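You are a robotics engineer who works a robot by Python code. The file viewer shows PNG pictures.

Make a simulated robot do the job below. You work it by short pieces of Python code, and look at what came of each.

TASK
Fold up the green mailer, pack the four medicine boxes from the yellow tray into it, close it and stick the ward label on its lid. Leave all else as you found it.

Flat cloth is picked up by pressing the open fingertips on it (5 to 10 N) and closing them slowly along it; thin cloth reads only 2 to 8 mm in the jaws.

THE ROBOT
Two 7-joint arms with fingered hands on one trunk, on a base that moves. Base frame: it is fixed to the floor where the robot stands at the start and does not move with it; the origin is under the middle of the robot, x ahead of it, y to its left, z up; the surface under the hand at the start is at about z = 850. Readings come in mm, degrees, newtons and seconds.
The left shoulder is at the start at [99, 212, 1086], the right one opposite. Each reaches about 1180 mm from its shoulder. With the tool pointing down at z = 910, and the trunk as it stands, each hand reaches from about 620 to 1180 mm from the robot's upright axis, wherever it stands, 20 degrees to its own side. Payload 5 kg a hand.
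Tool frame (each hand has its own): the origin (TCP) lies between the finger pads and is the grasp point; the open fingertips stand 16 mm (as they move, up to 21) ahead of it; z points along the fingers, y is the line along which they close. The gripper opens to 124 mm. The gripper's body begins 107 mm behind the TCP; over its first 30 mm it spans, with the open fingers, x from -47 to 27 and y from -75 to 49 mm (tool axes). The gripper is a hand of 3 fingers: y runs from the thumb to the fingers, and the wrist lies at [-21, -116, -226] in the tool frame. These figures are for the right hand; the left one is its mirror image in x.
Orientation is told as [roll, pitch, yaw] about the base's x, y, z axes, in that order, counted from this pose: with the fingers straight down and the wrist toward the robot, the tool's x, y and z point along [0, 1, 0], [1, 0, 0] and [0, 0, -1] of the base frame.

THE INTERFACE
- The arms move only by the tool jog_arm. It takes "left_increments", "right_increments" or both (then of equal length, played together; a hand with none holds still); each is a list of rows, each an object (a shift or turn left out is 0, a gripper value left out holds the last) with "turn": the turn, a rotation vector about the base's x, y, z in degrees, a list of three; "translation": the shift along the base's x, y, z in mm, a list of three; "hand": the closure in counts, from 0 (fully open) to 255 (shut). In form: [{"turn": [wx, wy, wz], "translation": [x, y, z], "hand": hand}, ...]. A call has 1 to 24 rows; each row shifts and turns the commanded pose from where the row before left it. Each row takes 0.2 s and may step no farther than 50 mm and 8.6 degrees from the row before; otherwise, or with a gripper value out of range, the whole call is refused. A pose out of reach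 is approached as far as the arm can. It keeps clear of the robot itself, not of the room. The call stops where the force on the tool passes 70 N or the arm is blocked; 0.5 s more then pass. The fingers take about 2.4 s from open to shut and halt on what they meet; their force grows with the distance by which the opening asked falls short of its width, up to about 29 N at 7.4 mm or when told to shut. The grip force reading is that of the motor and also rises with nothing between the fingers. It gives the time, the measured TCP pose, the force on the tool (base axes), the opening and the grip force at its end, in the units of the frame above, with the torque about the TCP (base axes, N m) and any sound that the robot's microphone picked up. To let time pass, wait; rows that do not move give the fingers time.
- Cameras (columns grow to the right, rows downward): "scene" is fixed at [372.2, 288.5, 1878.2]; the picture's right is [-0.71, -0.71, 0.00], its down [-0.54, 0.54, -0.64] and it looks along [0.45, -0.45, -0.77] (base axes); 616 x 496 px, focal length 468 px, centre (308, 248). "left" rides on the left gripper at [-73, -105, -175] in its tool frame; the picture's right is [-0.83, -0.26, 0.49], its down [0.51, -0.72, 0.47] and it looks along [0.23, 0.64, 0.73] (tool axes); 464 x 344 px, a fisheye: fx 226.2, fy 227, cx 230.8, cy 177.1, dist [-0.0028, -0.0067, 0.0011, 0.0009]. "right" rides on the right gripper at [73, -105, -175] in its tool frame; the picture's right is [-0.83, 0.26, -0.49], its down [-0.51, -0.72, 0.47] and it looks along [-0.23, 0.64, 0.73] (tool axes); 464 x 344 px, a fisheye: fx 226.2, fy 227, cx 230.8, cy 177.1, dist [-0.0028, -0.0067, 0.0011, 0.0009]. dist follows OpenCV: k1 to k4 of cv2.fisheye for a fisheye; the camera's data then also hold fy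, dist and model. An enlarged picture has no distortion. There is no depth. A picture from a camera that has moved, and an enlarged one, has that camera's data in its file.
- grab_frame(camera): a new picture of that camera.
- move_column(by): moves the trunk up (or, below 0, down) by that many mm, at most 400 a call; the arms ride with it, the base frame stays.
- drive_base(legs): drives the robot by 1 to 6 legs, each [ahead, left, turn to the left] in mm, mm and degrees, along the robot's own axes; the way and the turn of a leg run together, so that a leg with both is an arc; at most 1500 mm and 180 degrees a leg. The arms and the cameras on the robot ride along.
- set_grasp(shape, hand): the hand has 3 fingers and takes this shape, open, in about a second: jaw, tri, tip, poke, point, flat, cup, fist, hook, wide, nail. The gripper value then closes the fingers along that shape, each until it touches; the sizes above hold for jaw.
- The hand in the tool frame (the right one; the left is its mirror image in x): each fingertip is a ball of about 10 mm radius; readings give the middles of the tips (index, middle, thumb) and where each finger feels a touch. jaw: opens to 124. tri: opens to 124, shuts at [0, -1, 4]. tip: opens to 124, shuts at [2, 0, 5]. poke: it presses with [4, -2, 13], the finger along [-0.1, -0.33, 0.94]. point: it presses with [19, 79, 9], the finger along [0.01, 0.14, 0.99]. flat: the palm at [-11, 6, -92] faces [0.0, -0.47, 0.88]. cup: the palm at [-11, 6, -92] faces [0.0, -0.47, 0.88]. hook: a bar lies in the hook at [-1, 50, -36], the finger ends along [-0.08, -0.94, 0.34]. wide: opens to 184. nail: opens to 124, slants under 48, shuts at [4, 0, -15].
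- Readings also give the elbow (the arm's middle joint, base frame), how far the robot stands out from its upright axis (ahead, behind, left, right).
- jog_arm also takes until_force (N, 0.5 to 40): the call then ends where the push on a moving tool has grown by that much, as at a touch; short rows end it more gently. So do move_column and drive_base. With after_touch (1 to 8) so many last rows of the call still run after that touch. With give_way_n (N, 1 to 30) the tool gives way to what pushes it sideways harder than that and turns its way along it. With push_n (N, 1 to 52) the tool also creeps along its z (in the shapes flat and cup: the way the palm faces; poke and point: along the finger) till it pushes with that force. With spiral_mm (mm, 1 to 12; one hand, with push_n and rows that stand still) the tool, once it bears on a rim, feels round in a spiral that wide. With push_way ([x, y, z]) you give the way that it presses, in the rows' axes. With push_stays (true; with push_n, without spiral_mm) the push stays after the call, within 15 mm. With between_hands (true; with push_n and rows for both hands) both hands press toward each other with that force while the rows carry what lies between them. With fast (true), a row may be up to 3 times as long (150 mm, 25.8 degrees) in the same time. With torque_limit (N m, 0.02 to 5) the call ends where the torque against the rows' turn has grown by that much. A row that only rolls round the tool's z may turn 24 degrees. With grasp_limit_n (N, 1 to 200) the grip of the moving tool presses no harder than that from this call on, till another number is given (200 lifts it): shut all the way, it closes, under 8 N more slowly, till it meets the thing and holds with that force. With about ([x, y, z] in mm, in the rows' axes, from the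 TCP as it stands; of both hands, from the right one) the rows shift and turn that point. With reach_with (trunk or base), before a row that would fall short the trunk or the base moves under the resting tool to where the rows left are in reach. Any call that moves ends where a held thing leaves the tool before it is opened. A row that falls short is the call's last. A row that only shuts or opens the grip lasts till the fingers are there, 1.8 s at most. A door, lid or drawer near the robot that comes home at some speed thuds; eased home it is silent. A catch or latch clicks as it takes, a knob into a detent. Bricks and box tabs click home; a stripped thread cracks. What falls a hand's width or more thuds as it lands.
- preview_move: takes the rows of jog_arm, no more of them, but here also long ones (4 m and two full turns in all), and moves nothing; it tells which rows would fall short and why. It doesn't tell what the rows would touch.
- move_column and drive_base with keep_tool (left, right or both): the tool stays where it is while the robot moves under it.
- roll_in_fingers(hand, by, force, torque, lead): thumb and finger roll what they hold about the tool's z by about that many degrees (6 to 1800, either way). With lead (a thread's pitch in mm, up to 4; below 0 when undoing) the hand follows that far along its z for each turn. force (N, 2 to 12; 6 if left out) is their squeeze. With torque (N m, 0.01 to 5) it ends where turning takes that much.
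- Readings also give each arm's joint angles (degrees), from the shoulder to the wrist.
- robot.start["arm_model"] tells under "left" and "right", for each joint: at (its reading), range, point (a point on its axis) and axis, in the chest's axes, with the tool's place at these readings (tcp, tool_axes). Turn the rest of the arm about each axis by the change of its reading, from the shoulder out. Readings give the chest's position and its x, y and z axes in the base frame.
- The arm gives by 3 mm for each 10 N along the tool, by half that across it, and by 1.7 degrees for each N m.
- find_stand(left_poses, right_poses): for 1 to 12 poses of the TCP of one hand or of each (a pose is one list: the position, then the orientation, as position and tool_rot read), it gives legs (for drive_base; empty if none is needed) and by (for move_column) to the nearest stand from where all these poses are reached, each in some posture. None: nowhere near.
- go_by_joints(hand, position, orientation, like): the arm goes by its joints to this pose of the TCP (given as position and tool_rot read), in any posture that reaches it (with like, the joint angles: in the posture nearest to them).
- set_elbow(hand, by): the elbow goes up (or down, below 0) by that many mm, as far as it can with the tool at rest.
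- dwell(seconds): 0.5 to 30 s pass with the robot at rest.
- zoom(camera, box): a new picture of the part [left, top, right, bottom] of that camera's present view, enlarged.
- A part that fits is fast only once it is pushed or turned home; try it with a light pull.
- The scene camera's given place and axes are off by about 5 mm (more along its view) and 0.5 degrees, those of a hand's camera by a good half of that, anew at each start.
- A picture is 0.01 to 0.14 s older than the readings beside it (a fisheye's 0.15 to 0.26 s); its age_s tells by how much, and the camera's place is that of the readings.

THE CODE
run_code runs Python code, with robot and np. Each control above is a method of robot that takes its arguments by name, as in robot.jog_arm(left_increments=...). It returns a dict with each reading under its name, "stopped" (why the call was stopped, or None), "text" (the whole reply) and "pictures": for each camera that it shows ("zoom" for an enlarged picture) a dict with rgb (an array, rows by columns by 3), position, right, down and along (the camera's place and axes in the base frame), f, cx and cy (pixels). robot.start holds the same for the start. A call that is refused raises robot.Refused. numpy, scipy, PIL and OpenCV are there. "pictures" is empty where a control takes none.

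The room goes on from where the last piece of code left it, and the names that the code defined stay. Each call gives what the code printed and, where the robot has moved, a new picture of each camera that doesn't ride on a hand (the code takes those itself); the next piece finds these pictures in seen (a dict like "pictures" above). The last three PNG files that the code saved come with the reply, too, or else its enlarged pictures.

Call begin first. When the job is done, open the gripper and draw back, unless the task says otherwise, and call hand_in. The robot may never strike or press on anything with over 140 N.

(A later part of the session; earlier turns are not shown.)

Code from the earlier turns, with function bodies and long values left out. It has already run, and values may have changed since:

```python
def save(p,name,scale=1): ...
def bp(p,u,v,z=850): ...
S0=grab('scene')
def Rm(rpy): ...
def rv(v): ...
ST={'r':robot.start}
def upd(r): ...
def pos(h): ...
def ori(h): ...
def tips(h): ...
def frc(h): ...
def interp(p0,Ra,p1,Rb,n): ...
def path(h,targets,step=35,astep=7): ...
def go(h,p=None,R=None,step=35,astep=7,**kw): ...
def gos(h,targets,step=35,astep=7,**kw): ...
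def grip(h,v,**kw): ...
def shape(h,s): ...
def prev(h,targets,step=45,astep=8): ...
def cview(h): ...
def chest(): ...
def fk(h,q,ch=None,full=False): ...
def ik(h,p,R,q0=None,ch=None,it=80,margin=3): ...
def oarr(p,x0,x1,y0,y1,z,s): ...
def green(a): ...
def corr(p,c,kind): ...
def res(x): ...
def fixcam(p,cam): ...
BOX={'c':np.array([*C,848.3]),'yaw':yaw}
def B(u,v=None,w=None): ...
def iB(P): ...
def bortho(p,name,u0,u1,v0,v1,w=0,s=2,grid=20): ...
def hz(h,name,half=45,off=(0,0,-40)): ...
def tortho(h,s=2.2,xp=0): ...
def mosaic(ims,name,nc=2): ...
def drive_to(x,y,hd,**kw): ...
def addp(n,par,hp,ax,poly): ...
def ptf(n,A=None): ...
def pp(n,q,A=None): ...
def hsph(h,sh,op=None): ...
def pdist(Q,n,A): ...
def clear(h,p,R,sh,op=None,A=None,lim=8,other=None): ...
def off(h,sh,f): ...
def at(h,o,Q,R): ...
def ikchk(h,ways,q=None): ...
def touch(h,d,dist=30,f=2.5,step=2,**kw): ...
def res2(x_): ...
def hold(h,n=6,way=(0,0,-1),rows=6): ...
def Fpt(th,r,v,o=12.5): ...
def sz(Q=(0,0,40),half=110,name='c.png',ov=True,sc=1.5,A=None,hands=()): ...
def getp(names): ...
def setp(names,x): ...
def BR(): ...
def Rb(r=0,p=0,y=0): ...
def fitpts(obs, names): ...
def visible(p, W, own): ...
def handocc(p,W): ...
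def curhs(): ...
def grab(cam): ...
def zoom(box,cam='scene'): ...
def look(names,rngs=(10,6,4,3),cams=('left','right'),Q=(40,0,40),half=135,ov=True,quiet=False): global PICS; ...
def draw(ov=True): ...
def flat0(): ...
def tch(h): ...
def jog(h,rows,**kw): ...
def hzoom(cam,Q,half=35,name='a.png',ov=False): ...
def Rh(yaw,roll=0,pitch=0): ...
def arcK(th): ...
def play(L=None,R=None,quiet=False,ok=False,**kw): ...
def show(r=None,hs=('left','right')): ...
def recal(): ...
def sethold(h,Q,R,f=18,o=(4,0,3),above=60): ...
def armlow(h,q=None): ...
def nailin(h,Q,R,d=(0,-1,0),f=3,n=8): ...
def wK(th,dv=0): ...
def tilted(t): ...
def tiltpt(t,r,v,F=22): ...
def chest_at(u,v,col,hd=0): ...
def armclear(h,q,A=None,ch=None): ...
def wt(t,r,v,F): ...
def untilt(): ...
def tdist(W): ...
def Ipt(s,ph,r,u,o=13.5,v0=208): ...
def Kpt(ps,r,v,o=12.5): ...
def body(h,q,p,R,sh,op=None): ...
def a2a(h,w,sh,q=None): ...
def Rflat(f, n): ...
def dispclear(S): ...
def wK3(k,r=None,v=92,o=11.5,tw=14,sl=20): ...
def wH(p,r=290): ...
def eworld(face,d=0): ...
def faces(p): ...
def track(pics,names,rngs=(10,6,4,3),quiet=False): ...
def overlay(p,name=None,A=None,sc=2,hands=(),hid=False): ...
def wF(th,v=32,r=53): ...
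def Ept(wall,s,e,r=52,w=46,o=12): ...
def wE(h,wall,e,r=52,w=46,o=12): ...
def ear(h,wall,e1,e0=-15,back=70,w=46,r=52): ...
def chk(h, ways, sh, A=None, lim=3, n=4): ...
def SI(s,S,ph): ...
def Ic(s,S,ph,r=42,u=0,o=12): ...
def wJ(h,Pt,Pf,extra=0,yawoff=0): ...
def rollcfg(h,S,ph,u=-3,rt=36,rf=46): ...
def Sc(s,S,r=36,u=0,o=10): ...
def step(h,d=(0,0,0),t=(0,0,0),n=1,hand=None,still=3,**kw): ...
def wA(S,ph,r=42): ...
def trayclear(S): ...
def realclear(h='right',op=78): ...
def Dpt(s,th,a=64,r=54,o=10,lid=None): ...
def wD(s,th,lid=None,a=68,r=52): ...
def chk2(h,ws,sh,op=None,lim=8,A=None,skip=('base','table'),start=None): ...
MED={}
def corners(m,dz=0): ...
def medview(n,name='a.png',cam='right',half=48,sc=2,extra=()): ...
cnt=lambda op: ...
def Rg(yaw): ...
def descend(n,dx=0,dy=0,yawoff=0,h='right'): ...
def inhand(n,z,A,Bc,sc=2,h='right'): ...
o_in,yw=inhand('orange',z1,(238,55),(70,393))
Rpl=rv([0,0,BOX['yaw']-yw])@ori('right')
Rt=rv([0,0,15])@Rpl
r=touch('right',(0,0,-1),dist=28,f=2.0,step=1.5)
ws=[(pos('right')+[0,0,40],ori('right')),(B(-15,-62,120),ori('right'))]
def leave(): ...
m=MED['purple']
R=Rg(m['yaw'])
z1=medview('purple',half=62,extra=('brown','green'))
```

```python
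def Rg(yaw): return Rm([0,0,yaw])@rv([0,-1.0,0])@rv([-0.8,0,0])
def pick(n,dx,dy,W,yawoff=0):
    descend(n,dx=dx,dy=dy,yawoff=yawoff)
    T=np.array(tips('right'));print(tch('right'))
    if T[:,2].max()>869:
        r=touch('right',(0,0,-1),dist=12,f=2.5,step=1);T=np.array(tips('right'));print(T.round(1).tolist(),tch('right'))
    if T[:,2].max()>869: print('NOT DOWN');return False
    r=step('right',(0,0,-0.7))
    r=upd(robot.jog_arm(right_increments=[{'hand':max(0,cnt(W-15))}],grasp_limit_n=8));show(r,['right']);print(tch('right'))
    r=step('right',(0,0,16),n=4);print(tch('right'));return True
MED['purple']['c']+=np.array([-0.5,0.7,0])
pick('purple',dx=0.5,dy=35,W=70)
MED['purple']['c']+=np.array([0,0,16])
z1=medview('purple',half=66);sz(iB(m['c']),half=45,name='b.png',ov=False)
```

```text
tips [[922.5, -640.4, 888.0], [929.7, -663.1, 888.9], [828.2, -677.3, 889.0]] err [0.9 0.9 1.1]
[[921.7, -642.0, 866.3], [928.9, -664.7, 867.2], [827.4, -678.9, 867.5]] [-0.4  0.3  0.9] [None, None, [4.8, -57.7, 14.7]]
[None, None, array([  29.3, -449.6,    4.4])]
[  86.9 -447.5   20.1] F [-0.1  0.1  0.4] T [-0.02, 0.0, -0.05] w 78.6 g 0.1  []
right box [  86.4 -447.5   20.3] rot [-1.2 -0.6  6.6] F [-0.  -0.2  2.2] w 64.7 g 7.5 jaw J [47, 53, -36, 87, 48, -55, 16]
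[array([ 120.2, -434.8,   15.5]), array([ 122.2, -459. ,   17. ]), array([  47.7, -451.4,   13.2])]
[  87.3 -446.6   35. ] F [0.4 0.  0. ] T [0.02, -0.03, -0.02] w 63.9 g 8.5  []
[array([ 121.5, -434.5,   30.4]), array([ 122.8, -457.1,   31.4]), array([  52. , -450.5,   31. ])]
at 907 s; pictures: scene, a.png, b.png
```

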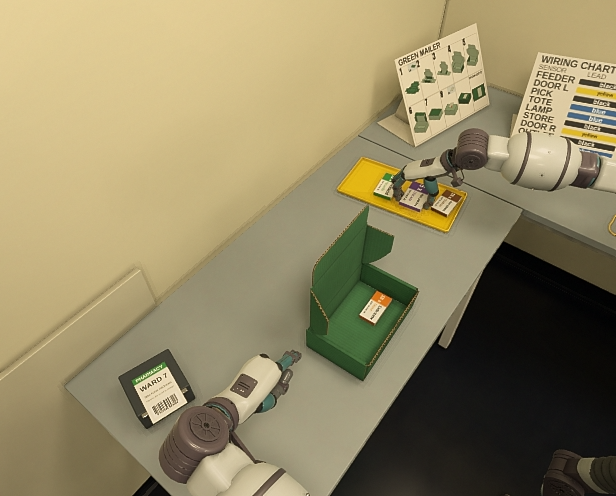

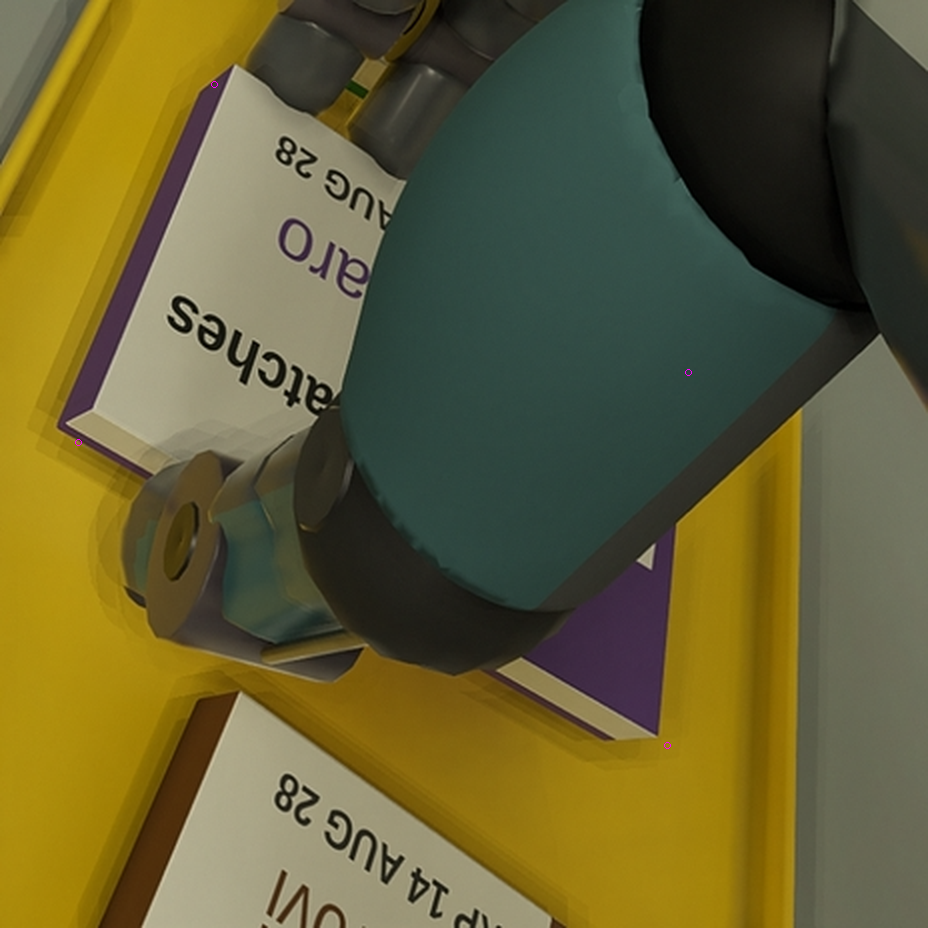

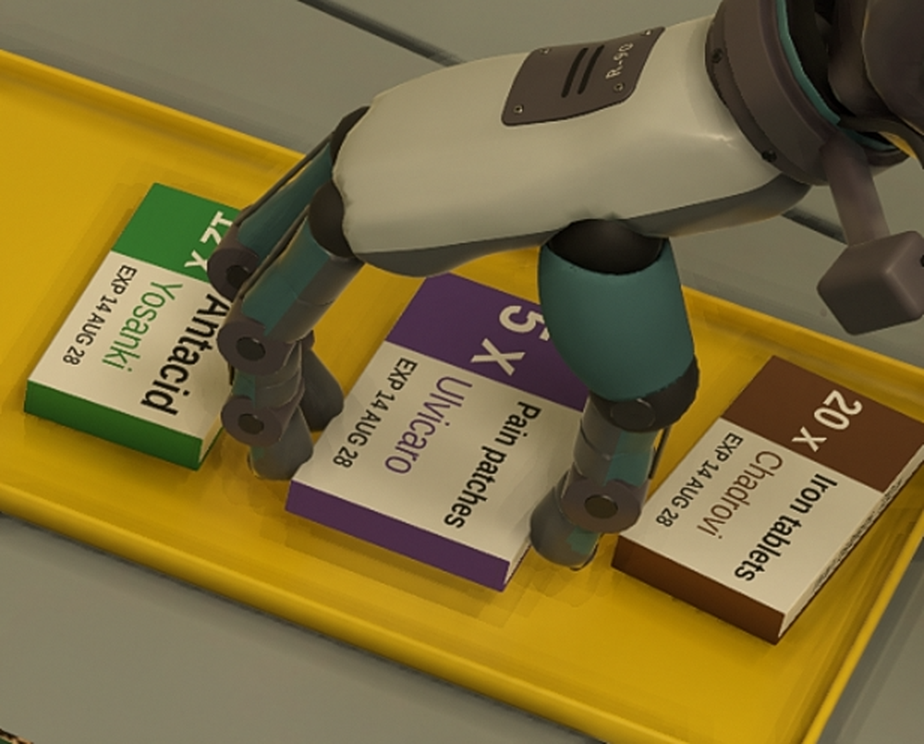

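```python
r=upd(robot.dwell(seconds=2));print(r['right_width'],r['right_grasp_force'],tch('right'))
o_in,yw=inhand('purple',z1,(235,65),(94,407))
Rpl=rv([0,0,BOX['yaw']-yw])@ori('right');Rt=rv([0,0,15])@Rpl
ws=[(pos('right')+[0,0,40],ori('right')),at('right',o_in,(-20,-380,85),Rt),at('right',o_in,(-75,-260,120),Rt),at('right',o_in,(-75,-30,120),Rt),at('right',o_in,(-12,30,115),Rpl),at('right',o_in,(-11,42,70),Rpl),at('right',o_in,(-11,46,42),Rpl)]
c=chk2('right',ws,'jaw',70,lim=12);print(c);ikchk('right',ws)
```

```text
63.9 7.9 [array([ 121.4, -433.2,   30. ]), array([ 122.9, -458. ,   30.2]), array([  52.3, -450.5,   31.4])]
W 69.2 yaw 14.6 13.3 c [ 888.3 -698.9  882.3] tool [-37.8   0.8   4.1]
{'F:th2': 9.5, 'F:th3': 9.5}
[ 50  55 -37  91  51 -58  18] 0.0 0.0
[ 43  63 -39 113  49 -59  26] 0.0 0.0
[ 49  58 -47 126  40 -71  41] 0.0 0.0
[ 66  33 -67 121  29 -86  58] 0.0 0.0
[ 77  23 -78 106  29 -89  76] 0.0 0.0
[ 77  22 -83 103  28 -85  79] 0.0 0.0
[ 75  21 -84 101  26 -84  79] 0.0 0.0
at 909 s; pictures: scene
```

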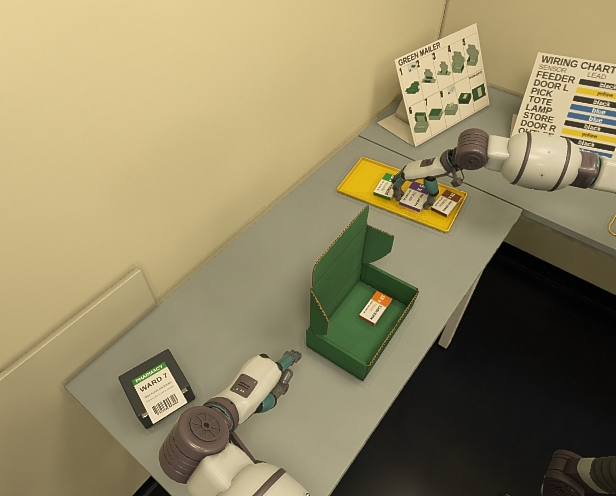

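```python
gos('right',ws,step=22)
print(tch('right'))
look(['x','y','yaw'],Q=(0,10,50),half=90,ov=False)
```

```text
right box [-14.1  84.2  45.5] rot [-1.1 -0.7  1.5] F [-0.  -0.1  0.5] w 63.8 g 8.3 jaw J [54, 14, -57, 101, 9, -91, 57]
[array([20.4, 94.7, 41.6]), array([20.8, 70. , 41. ]), array([-49.1,  83.7,  41.5])]
{'x': 714.8, 'y': -237.7, 'yaw': 9.9} n 934 med 0.57
at 920 s; pictures: scene, a.png, b.png, c.png
```

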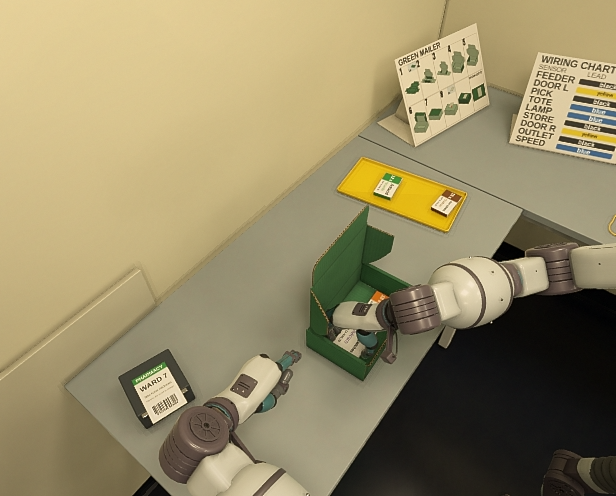

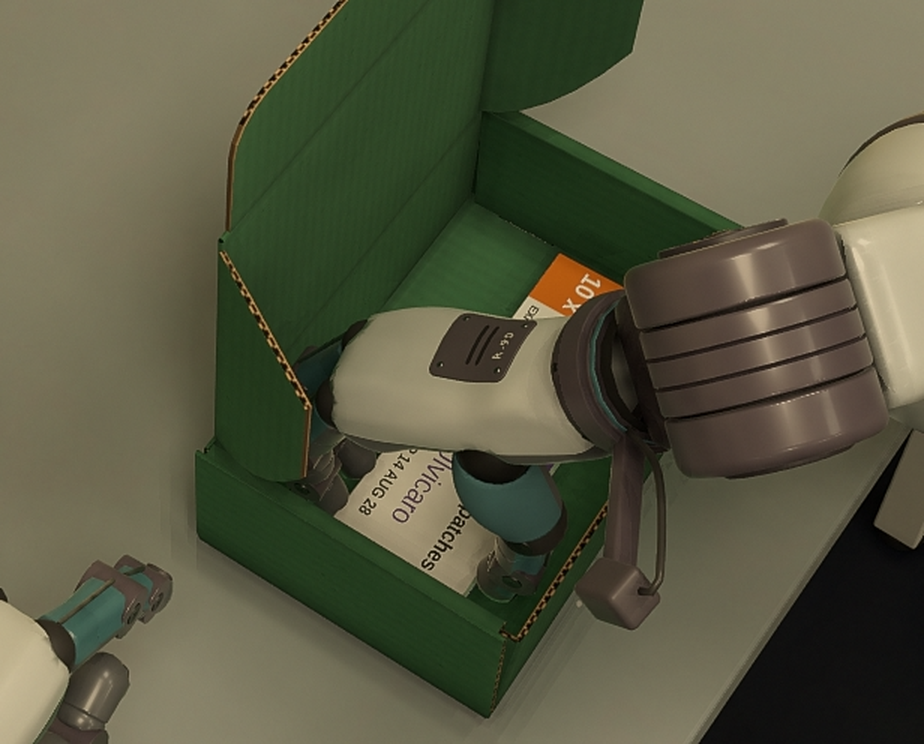

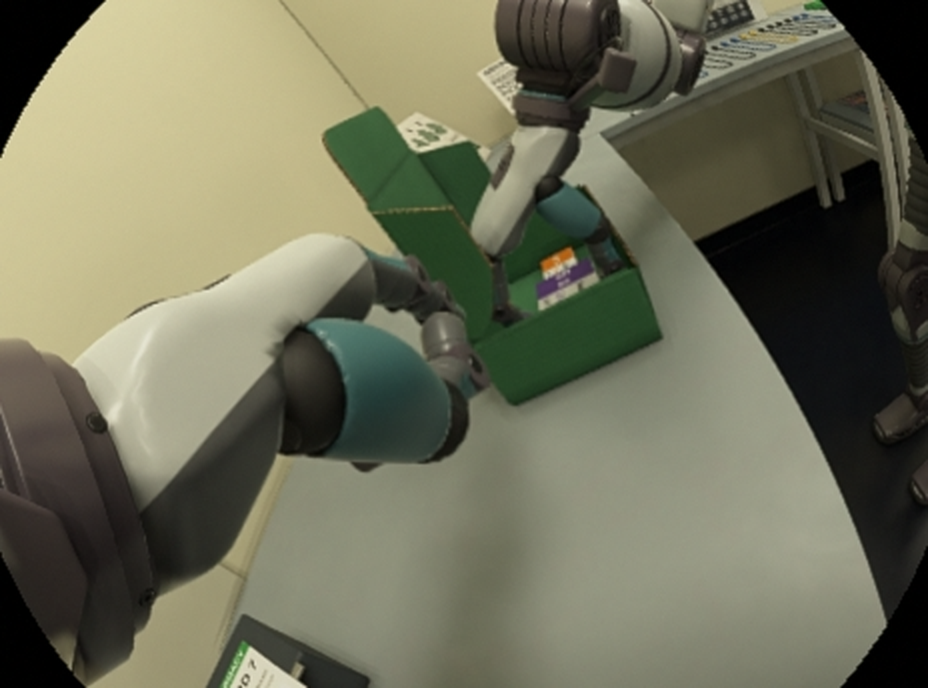

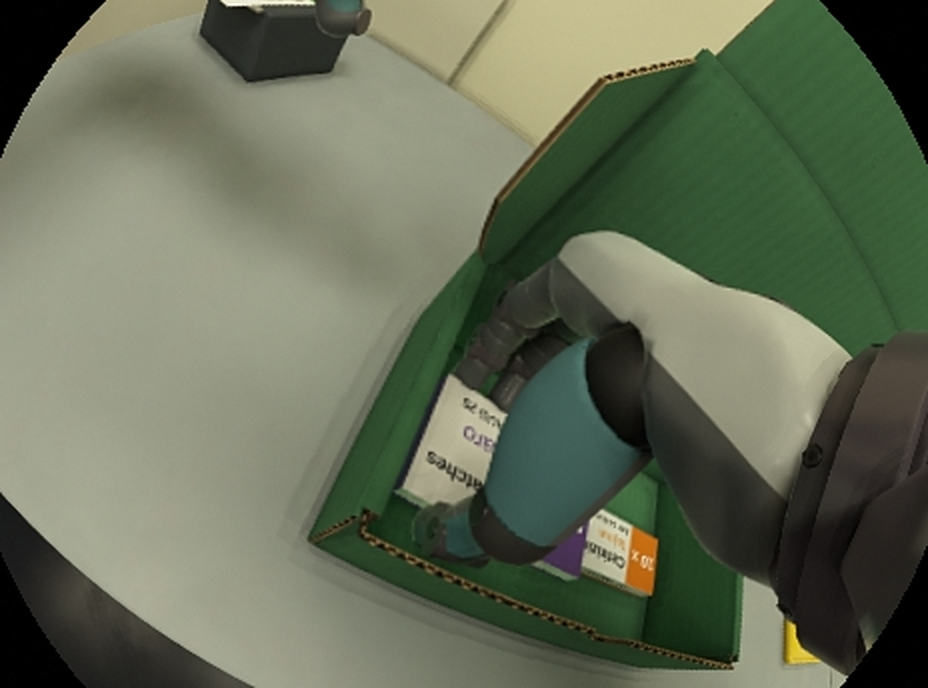

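```python
step('right',(4,2,0))
r=touch('right',(0,0,-1),dist=34,f=2.0,step=1.5);print(r['stopped'] is not None,tch('right'),frc('right'))
if max(t[2] for t in tch('right') if t is not None)<19:
    grip('right',cnt(76))
    gos('right',[(pos('right')+[0,0,40],ori('right')),(B(-15,60,120),ori('right'))],quiet=True)
    leave()
    m=MED['green'];R=Rg(m['yaw'])
    gos('right',[(B(-20,-400,130),R),(np.array([m['c'][0],m['c'][1],925]),R)]);grip('right',cnt(72))
    z1=medview('green',half=58)
sz((0,0,20),half=70,name='b.png',ov=False)
```

```text
[-10.6  85.7  45.9] F [-0.2  0.2 -0.1] T [0.01, -0.0, 0.0] w 63.8 g 8.3  []
True [array([23.1, 94.8, 15.3]), array([23.9, 72.2, 15. ]), array([-45.4,  85.4,  15. ])] [0.  0.6 0.4]
right box [-10.7  86.3  19.7] rot [-1.1 -0.7  1.4] F [-0.2 -0.1  0.1] w 77.2 g 0.1 jaw J [52, 13, -58, 99, 8, -88, 57]
right box [ 195.4 -490.    73.3] rot [-0.9 -0.3  6.7] F [-0.   0.4  0.6] w 77.1 g 0.1 jaw J [61, 43, -34, 66, 53, -59, -1]
right box [ 194.9 -490.3   73.6] rot [-1.  -0.6  6.6] F [ 0.2 -0.8  0.2] w 72.3 g 0.0 jaw J [61, 43, -34, 66, 52, -58, 0]
at 934 s; pictures: scene, a.png, b.png
```

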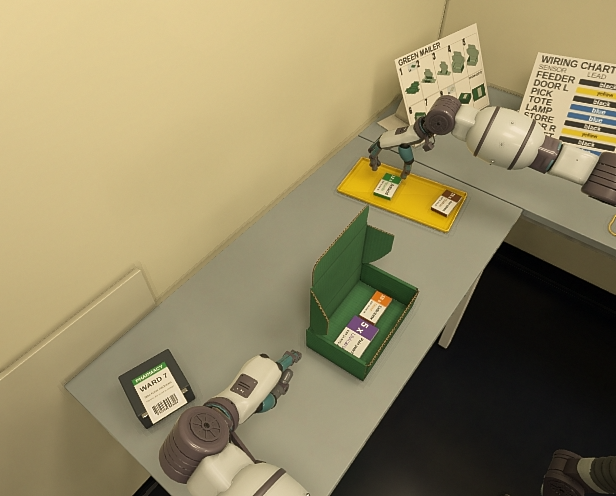

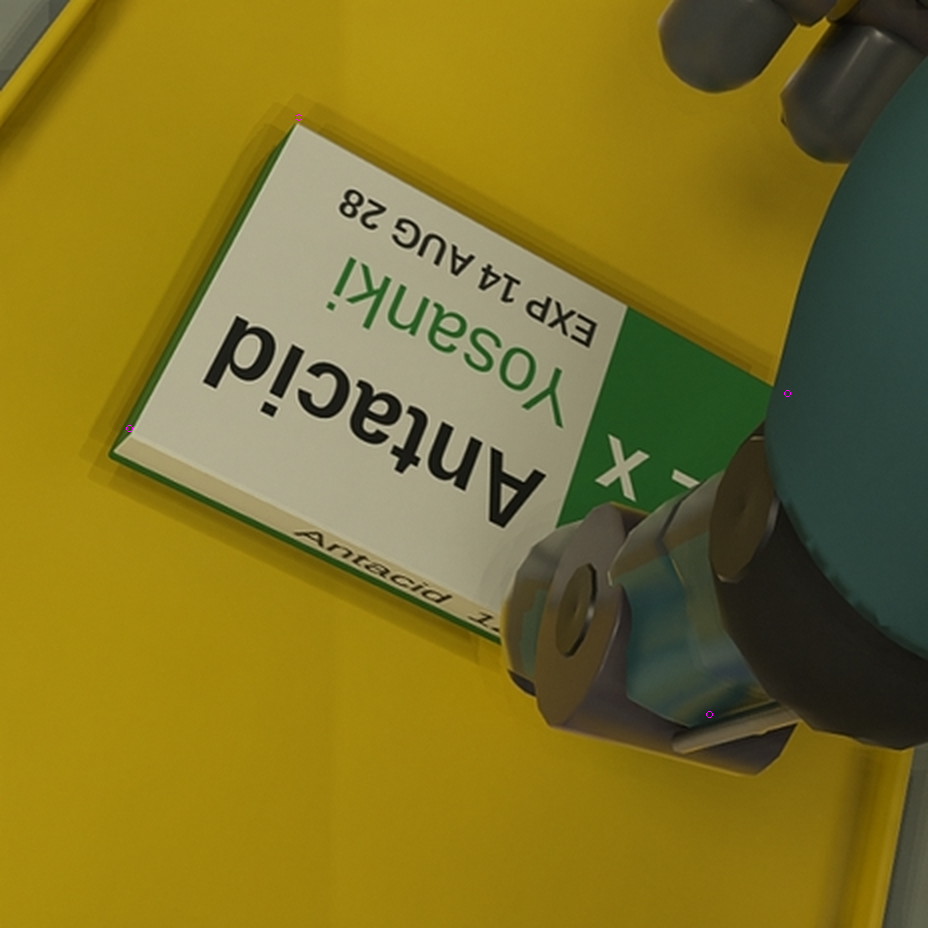

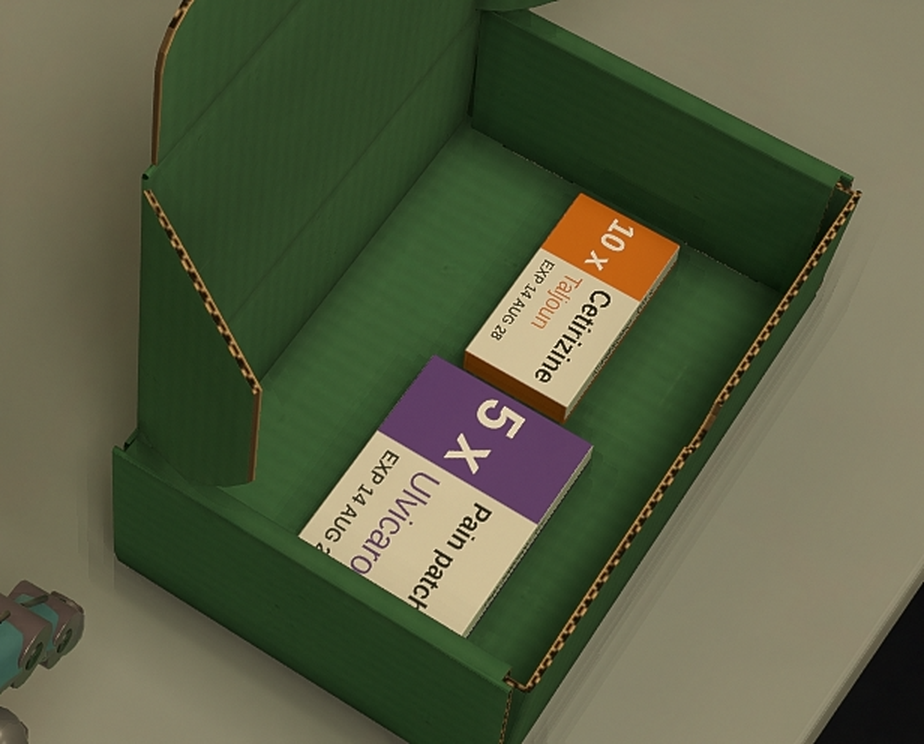

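```python
MED['green']['c']+=np.array([-0.8,0,0])
pick('green',dx=0,dy=0,W=59)
MED['green']['c']+=np.array([0,0,16])
z1=medview('green',half=66)
```

```text
tips [[1028.9, -663.7, 889.8], [1035.8, -686.3, 890.4], [942.1, -697.1, 889.5]] err [-0.3  0.3  1.2]
[[1028.9, -663.9, 865.5], [1035.8, -686.5, 866.3], [942.1, -697.3, 865.3]] [0.  0.7 1. ] None
None
[ 189.6 -485.5   19.7] F [-0.1 -0.1  1.6] T [-0.01, 0.1, -0.04] w 73.1 g 0.0  []
right box [ 189.4 -485.4   19.9] rot [-1.  -0.5  6.6] F [-0.3 -0.1  2.7] w 52.2 g 8.2 jaw J [58, 42, -34, 63, 52, -54, -2]
[array([ 215.7, -473.4,   14.3]), array([ 218.4, -497.3,   16.1]), array([ 156.2, -488.6,   13.6])]
[ 190.4 -487.2   36.1] F [-0.  -0.1 -0.6] T [-0.01, -0.03, -0.03] w 52.3 g 7.8  []
[array([ 216.2, -475.9,   31.3]), array([ 219.2, -499.8,   31.3]), array([ 159.8, -491.2,   31.4])]
at 942 s; pictures: scene, a.png
```

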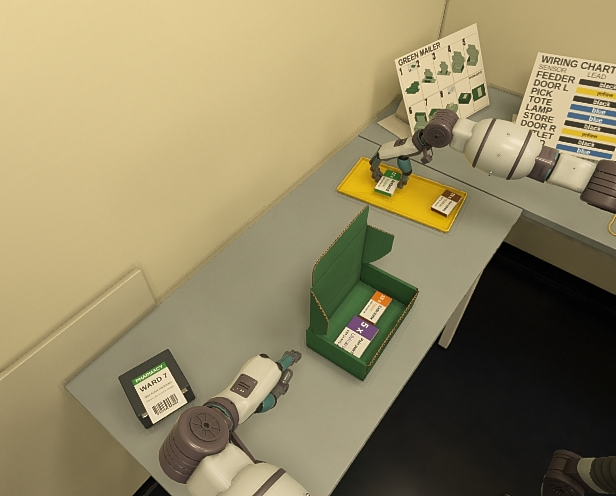

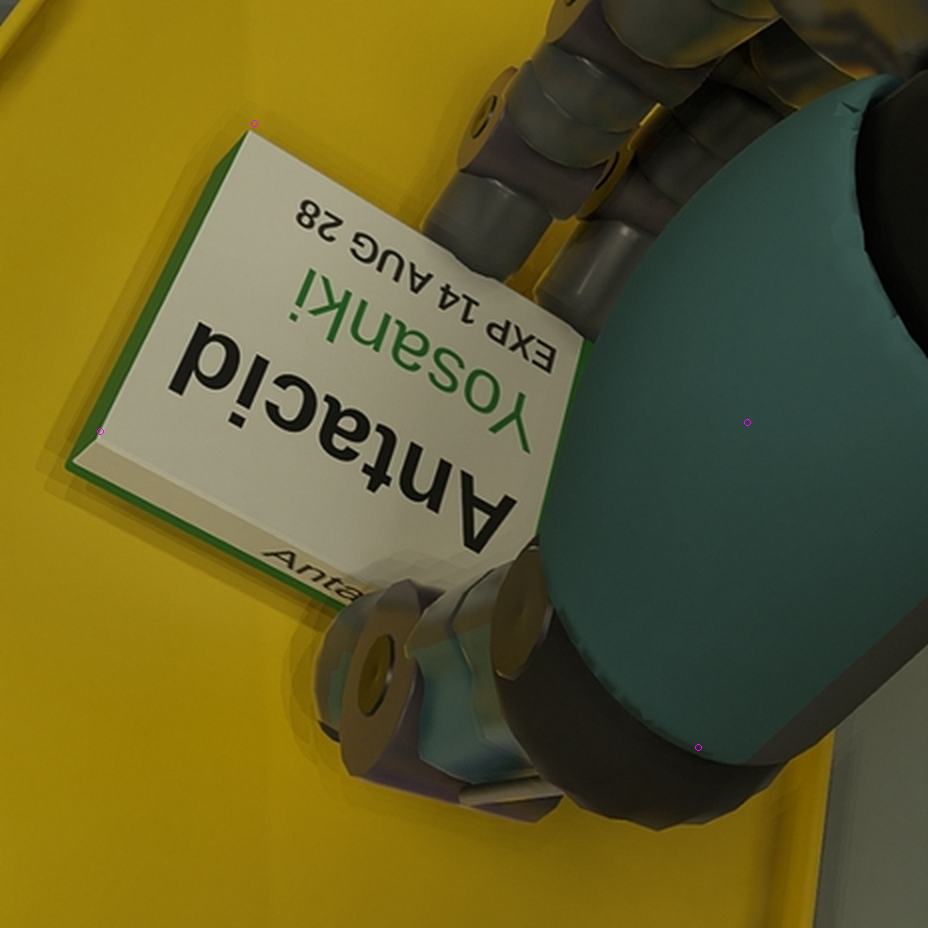

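```python
o_in,yw=inhand('green',z1,(248,130),(97,440))
Rpl=rv([0,0,BOX['yaw']-yw])@ori('right');Rt=rv([0,0,15])@Rpl
ws=[(pos('right')+[0,0,40],ori('right')),at('right',o_in,(-10,-380,85),Rt),at('right',o_in,(-75,-250,120),Rt),at('right',o_in,(-75,-20,120),Rt),at('right',o_in,(-12,40,115),Rpl),at('right',o_in,(-9,50,70),Rpl),at('right',o_in,(-9,51,48),Rpl)]
c=chk2('right',ws,'jaw',60,lim=12);print(c)
assert min(c.values(),default=9)>4
gos('right',ws,step=22);print(tch('right'))
r=touch('right',(0,0,-1),dist=26,f=2.0,step=1.5);print(r['stopped'] is not None,tch('right'),frc('right'))
sz((0,0,20),half=70,name='b.png',ov=False);save(grab('right'),'a.png',2)
```

```text
W 57.2 yaw 17.0 17.1 c [ 984.9 -686.7  883.1] tool [-1.3 -1.8  3.8]
{'lid:md1': 11.4, 'lid:md2': 11.4}
right box [-6.  52.1 51.8] rot [-1.1 -0.7 -0.3] F [-0.1 -0.5  0.2] w 52.0 g 8.1 jaw J [52, 15, -54, 103, 8, -92, 55]
[array([21.7, 59.8, 46.8]), array([21.2, 35.5, 47.3]), array([-37.3,  52.3,  47.5])]
True [array([21.9, 62.5, 27. ]), array([20.1, 37.2, 27. ]), array([-37.1,  53.7,  27. ])] [-0.7 -0.4  0.3]
at 955 s; pictures: scene, b.png, a.png
```

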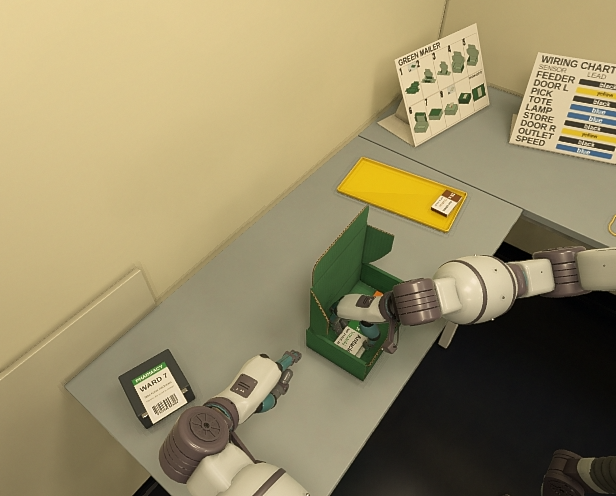

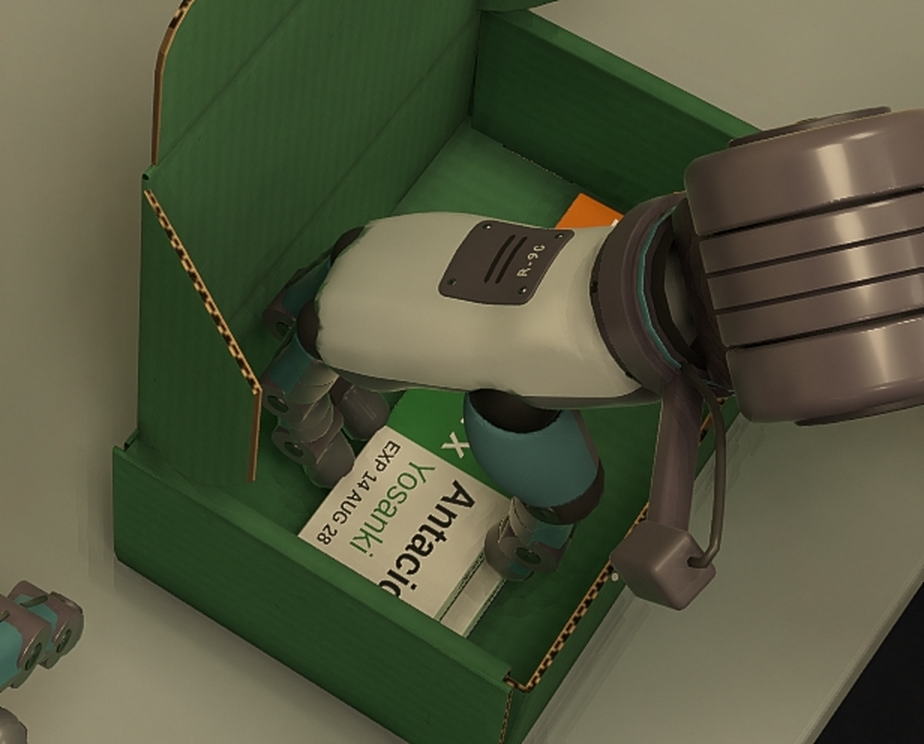

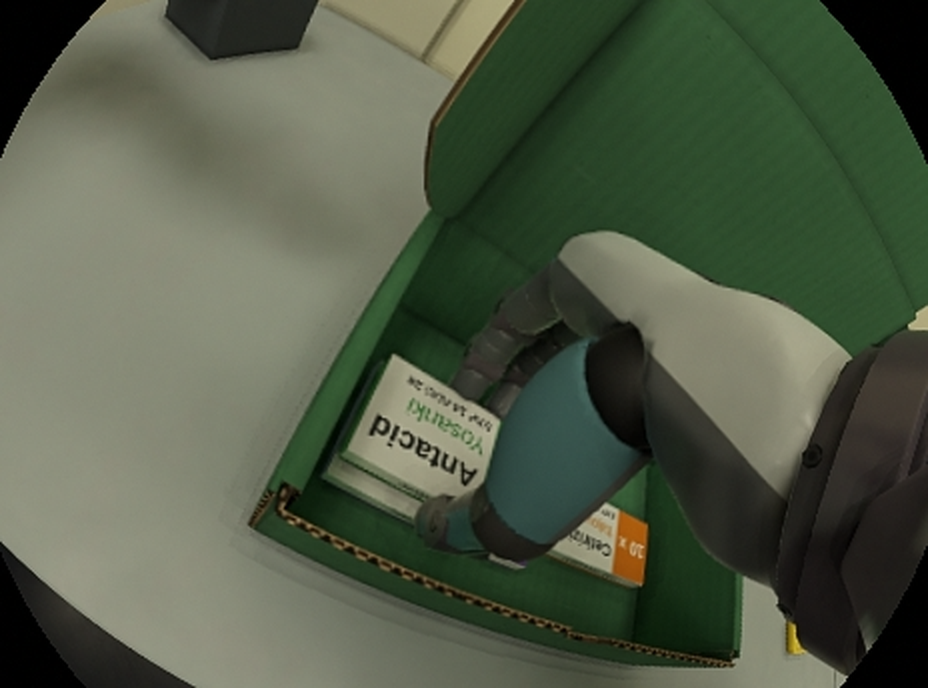

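```python
grip('right',cnt(68))
gos('right',[(pos('right')+[0,0,35],ori('right')),(B(-15,45,120),ori('right'))],quiet=True)
leave()
m=MED['brown'];R=Rg(m['yaw']+90)
tg=[(B(-40,-380,130),Rg(55)),(np.array([m['c'][0]-6,m['c'][1]+5,925]),R)]
q=None
for w in tg:
    q,e1,e2=ik('right',w[0],w[1],q);print(np.round(q),e1,np.round(fk('right',q,full=True)[2][3]))
print(bp(S0,510,140,850),bp(S0,616,163,850),bp(S0,415,146,850),bp(S0,489,105,850))
gos('right',tg);grip('right',cnt(114))
z1=medview('brown',half=75);sz(iB(m['c']),half=40,name='b.png',ov=False);sz((0,0,20),half=70,name='c.png',ov=False)
```

```text
right box [-6.3 53.3 31.4] rot [-1.1 -0.7 -0.3] F [-0.6  0.3 -0.5] w 68.1 g 0.0 jaw J [51, 15, -54, 101, 7, -90, 55]
[ 43.  66. -32. 106.  80. -59. -19.] 2.5421149729252077e-13 [ 321. -974. 1176.]
[ 60.  58. -44.  68. 105. -84. -87.] 4.547473508864641e-13 [ 397. -924. 1177.]
[  824.6 -1179.7   850. ] [  507.3 -1319.1   850. ] [1042.8 -914.1  850. ] [  992.7 -1319.    850. ]
right box [   0.6 -517.5   75.3] rot [-1.  -0.9 86.5] F [-0.4  0.5 -0.7] w 68.2 g 0.0 jaw J [54, 54, -30, 68, 97, -90, -86]
right box [   0.8 -517.4   75.1] rot [-1.1 -0.8 86.4] F [ 0.3  0.7 -0.4] w 115.3 g 0.0 jaw J [54, 54, -30, 68, 97, -90, -86]
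at 964 s; pictures: scene, a.png, b.png, c.png
```

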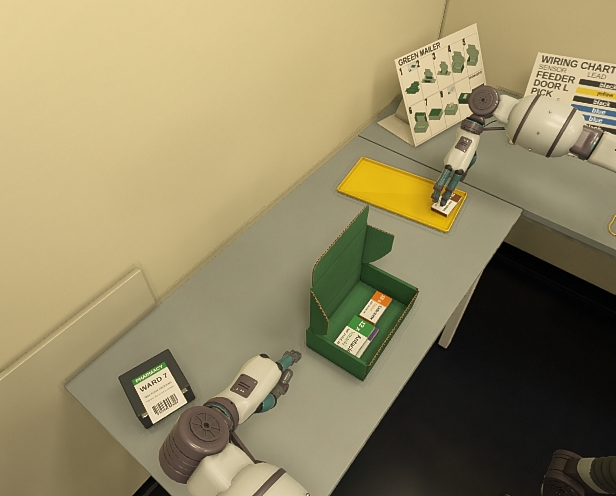

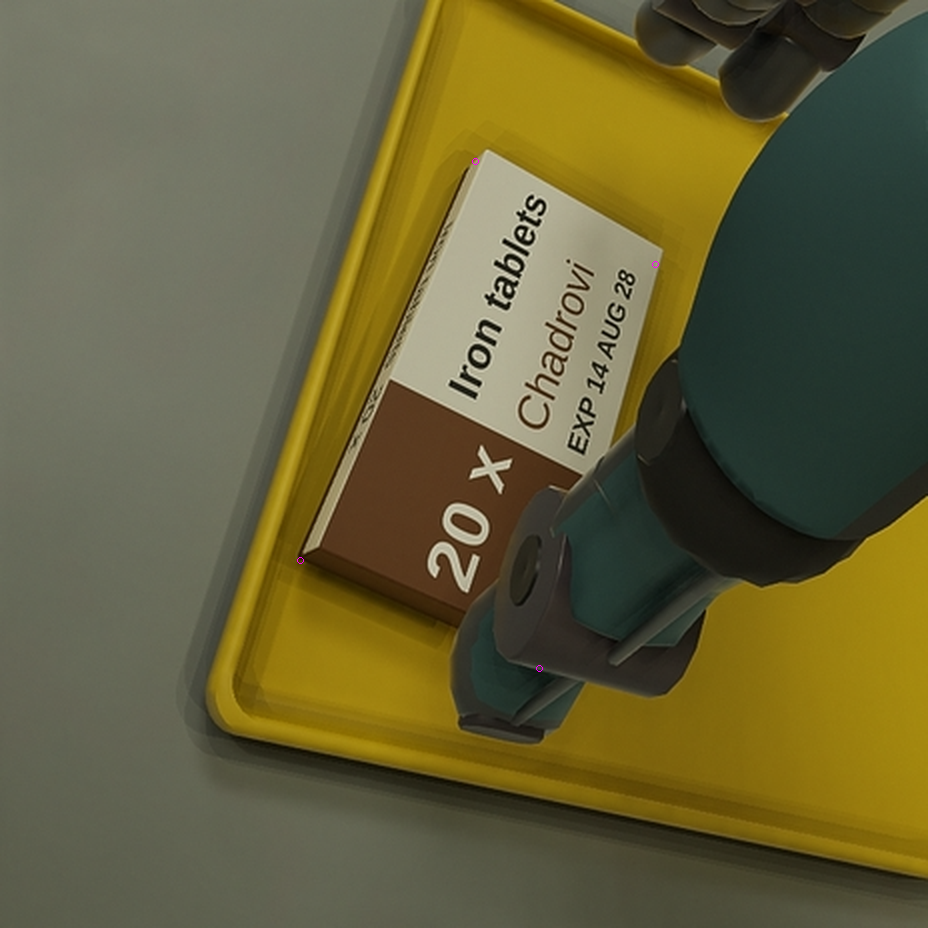

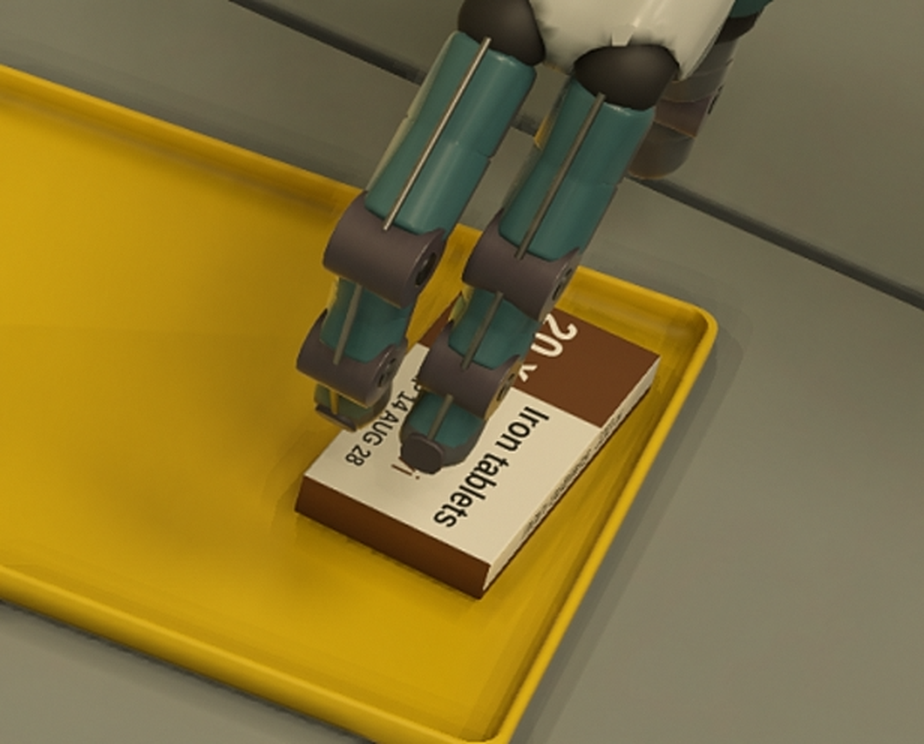

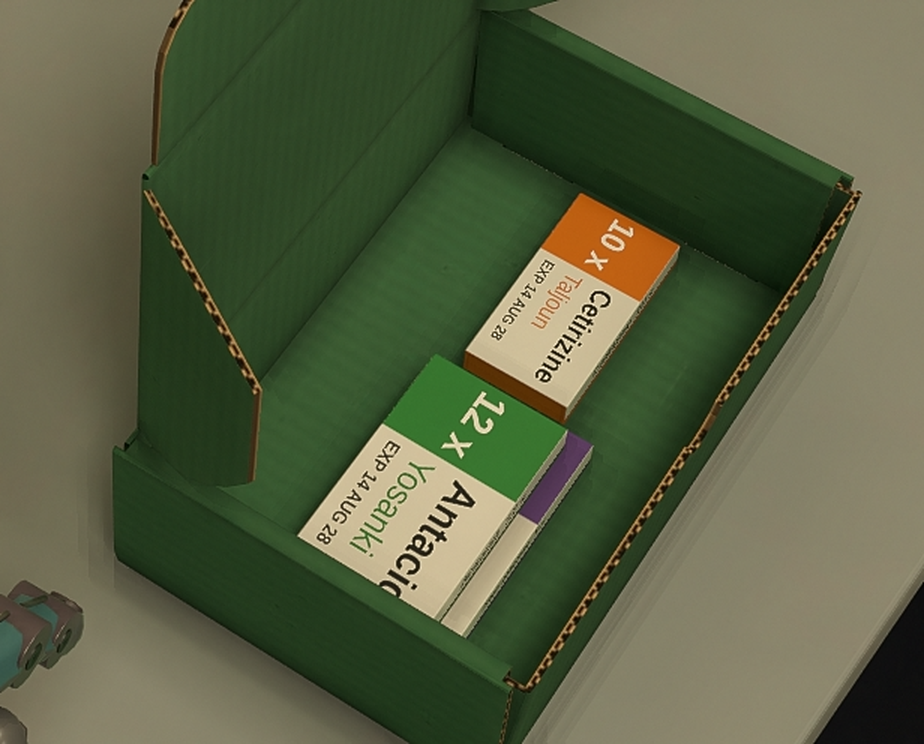

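```python
f_=lambda u,v,z:bp(z1,u/2-.25,v/2-.25,z)
for zt in (864,866.5):
    c1,c2,c3=f_(487,150,zt),f_(662,251,zt),f_(317,548,zt);print(zt,c1,c2,c3,np.linalg.norm(c1-c2),np.linalg.norm(c1-c3))
    print('  rim',f_(245,730,zt-6),f_(600,805,zt-6),f_(900,868,zt-6))
print(np.round(tips('right'),1),ST['r']['right_fingertips'])
```

```text
864 [ 777.7 -700.6  864. ] [ 832.5 -694.1  864. ] [ 789.9 -801.2  864. ] 55.13575771585835 101.365967671841
  rim [ 796.  -832.1  858. ] [ 869.8 -812.6  858. ] [ 948.  -791.8  858. ]
866.5 [ 777.3 -702.3  866.5] [ 831.5 -695.9  866.5] [ 789.4 -801.9  866.5] 54.55694771920759 100.30183728097947
  rim [ 795.5 -832.4  860.5] [ 868.4 -813.1  860.5] [ 945.9 -792.6  860.5]
[[ 788.2 -681.6  922. ]
 [ 813.1 -679.   922.2]
 [ 812.  -814.8  921.6]] [[9.2, 67.0, 4.7], [-15.9, 66.9, 4.9], [0.1, -68.0, 3.3]]
at 964 s; pictures: none, as the robot has not moved
```

```python
T=np.array(tips('right'));d=np.array([810.5,-811.3,886])-T[2]
go('right',pos('right')+d,ori('right'),step=12,quiet=True);print(np.round(tips('right'),1).tolist())
r=touch('right',(0,0,-1),dist=28,f=1.8,step=1.5);T=np.array(tips('right'));print(T.round(1).tolist(),tch('right'),frc('right'))
if T[:,2].max()<869:
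    step('right',(0,0,-0.7))
    r=upd(robot.jog_arm(right_increments=[{'hand':cnt(85)}],grasp_limit_n=8));show(r,['right']);print(tch('right'))
    r=step('right',(0,0,12),n=4);print(tch('right'))
z1=medview('brown',half=80);sz(iB(m['c']),half=40,name='b.png',ov=False)
```

```text
[[788.0, -679.4, 886.6], [812.9, -676.8, 886.8], [811.8, -812.6, 886.2]]
[[787.2, -678.3, 865.3], [812.1, -675.7, 865.5], [811.0, -811.5, 864.9]] None [ 0.1 -0.3 -0.4]
[   0.4 -514.    18.2] F [0.3 0.1 1.7] T [0.05, -0.03, -0.02] w 115.4 g 0.1  []
right box [   0.  -514.1   18.5] rot [-1.1 -0.7 86.4] F [-0.4  0.2  3.2] w 97.1 g 6.9 jaw J [52, 51, -31, 65, 95, -87, -90]
[array([  -6.3, -465.2,   14.1]), array([  16.5, -460. ,    7.5]), array([  -6.5, -574.8,    8. ])]
[   0.1 -514.6   30.2] F [0.2 0.1 0. ] T [-0.04, -0.0, -0.01] w 96.8 g 8.4  []
[array([  -4.9, -463.9,   25.5]), array([  18.4, -465.2,   25.7]), array([  -2.1, -564.6,   25.8])]
at 972 s; pictures: scene, a.png, b.png
```

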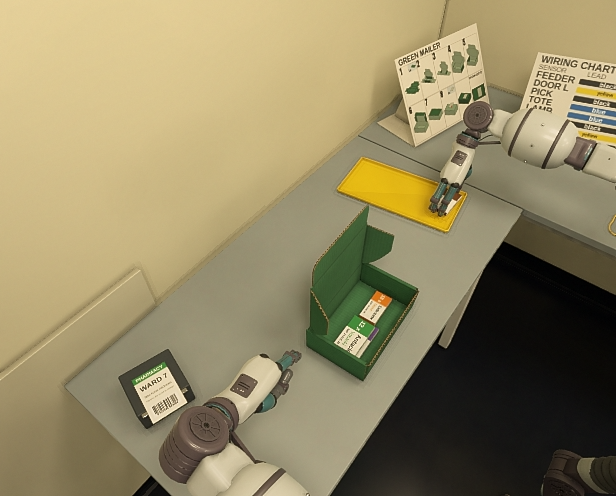

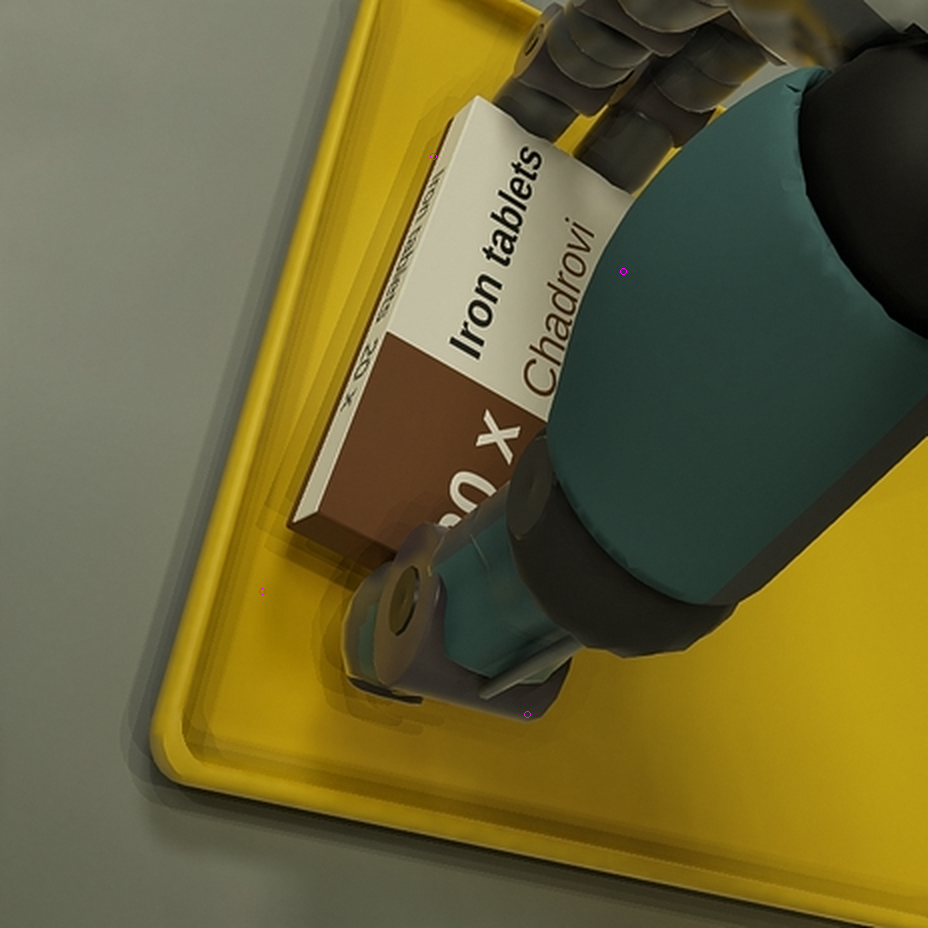

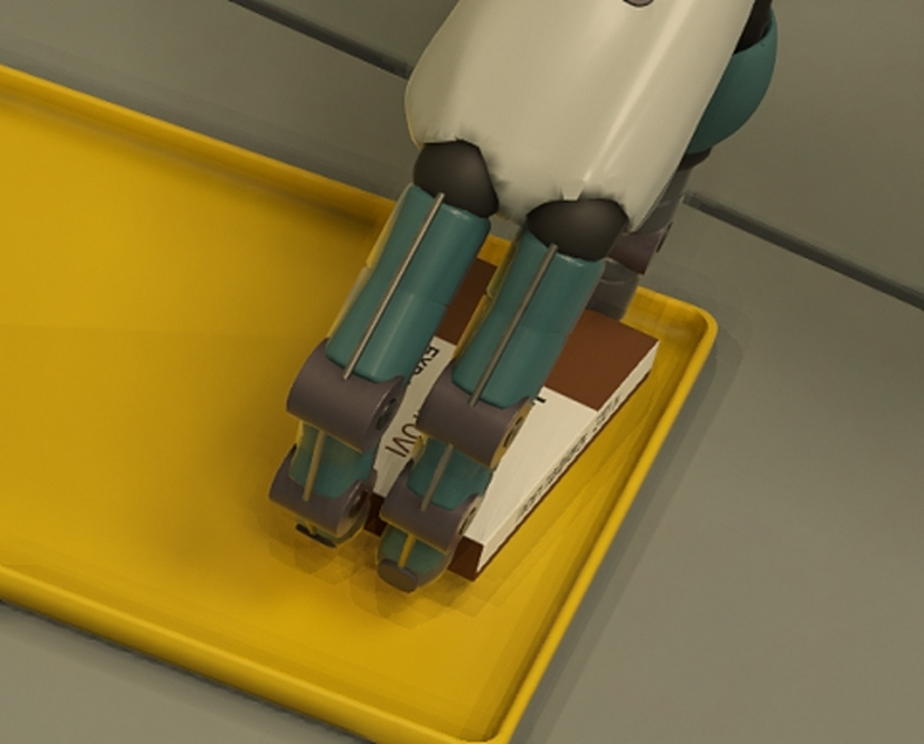

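```python
go('right',pos('right')+[62,32,2],rv([0,0,5])@ori('right'),step=12)
r=touch('right',(0,0,-1),dist=22,f=1.8,step=1.5);print(np.round(tips('right'),1).tolist(),tch('right'))
pc=pos('right');grip('right',cnt(112))
MED['brown']['c']=np.array([pc[0]+5,pc[1]+1,864.5]);MED['brown']['yaw']=11.6;m=MED['brown']
R=Rg(m['yaw'])
gos('right',[(pc+[0,0,55],ori('right')),(np.array([m['c'][0],m['c'][1],925]),R)]);grip('right',cnt(70))
z1=medview('brown',half=58)
```

```text
right box [  67.5 -493.7   30.5] rot [-1.1 -0.6 91.5] F [-0.1  0.4 -0.4] w 96.7 g 7.7 jaw J [64, 42, -35, 50, 90, -93, -97]
[[846.5, -658.6, 865.9], [869.5, -652.8, 866.2], [877.1, -769.8, 865.7]] [array([  57.3, -443.1,   14.6]), array([  81.2, -442.2,   14.5]), array([  68.8, -545.4,   13.8])]
right box [  67.4 -493.9   19.1] rot [-1.3 -0.5 91.4] F [-0.6  0.8  0.2] w 111.9 g 0.1 jaw J [63, 42, -35, 48, 90, -92, -98]
right box [  73.2 -494.3   71.9] rot [-0.8 -1.   1.6] F [-0.3  1.1 -0.6] w 112.2 g 0.0 jaw J [43, 54, -26, 91, 48, -61, 17]
right box [  73.6 -494.3   72.2] rot [-0.8 -1.   1.8] F [-0.1 -0.2  0. ] w 72.1 g 0.0 jaw J [43, 54, -26, 91, 48, -61, 16]
at 983 s; pictures: scene, a.png
```

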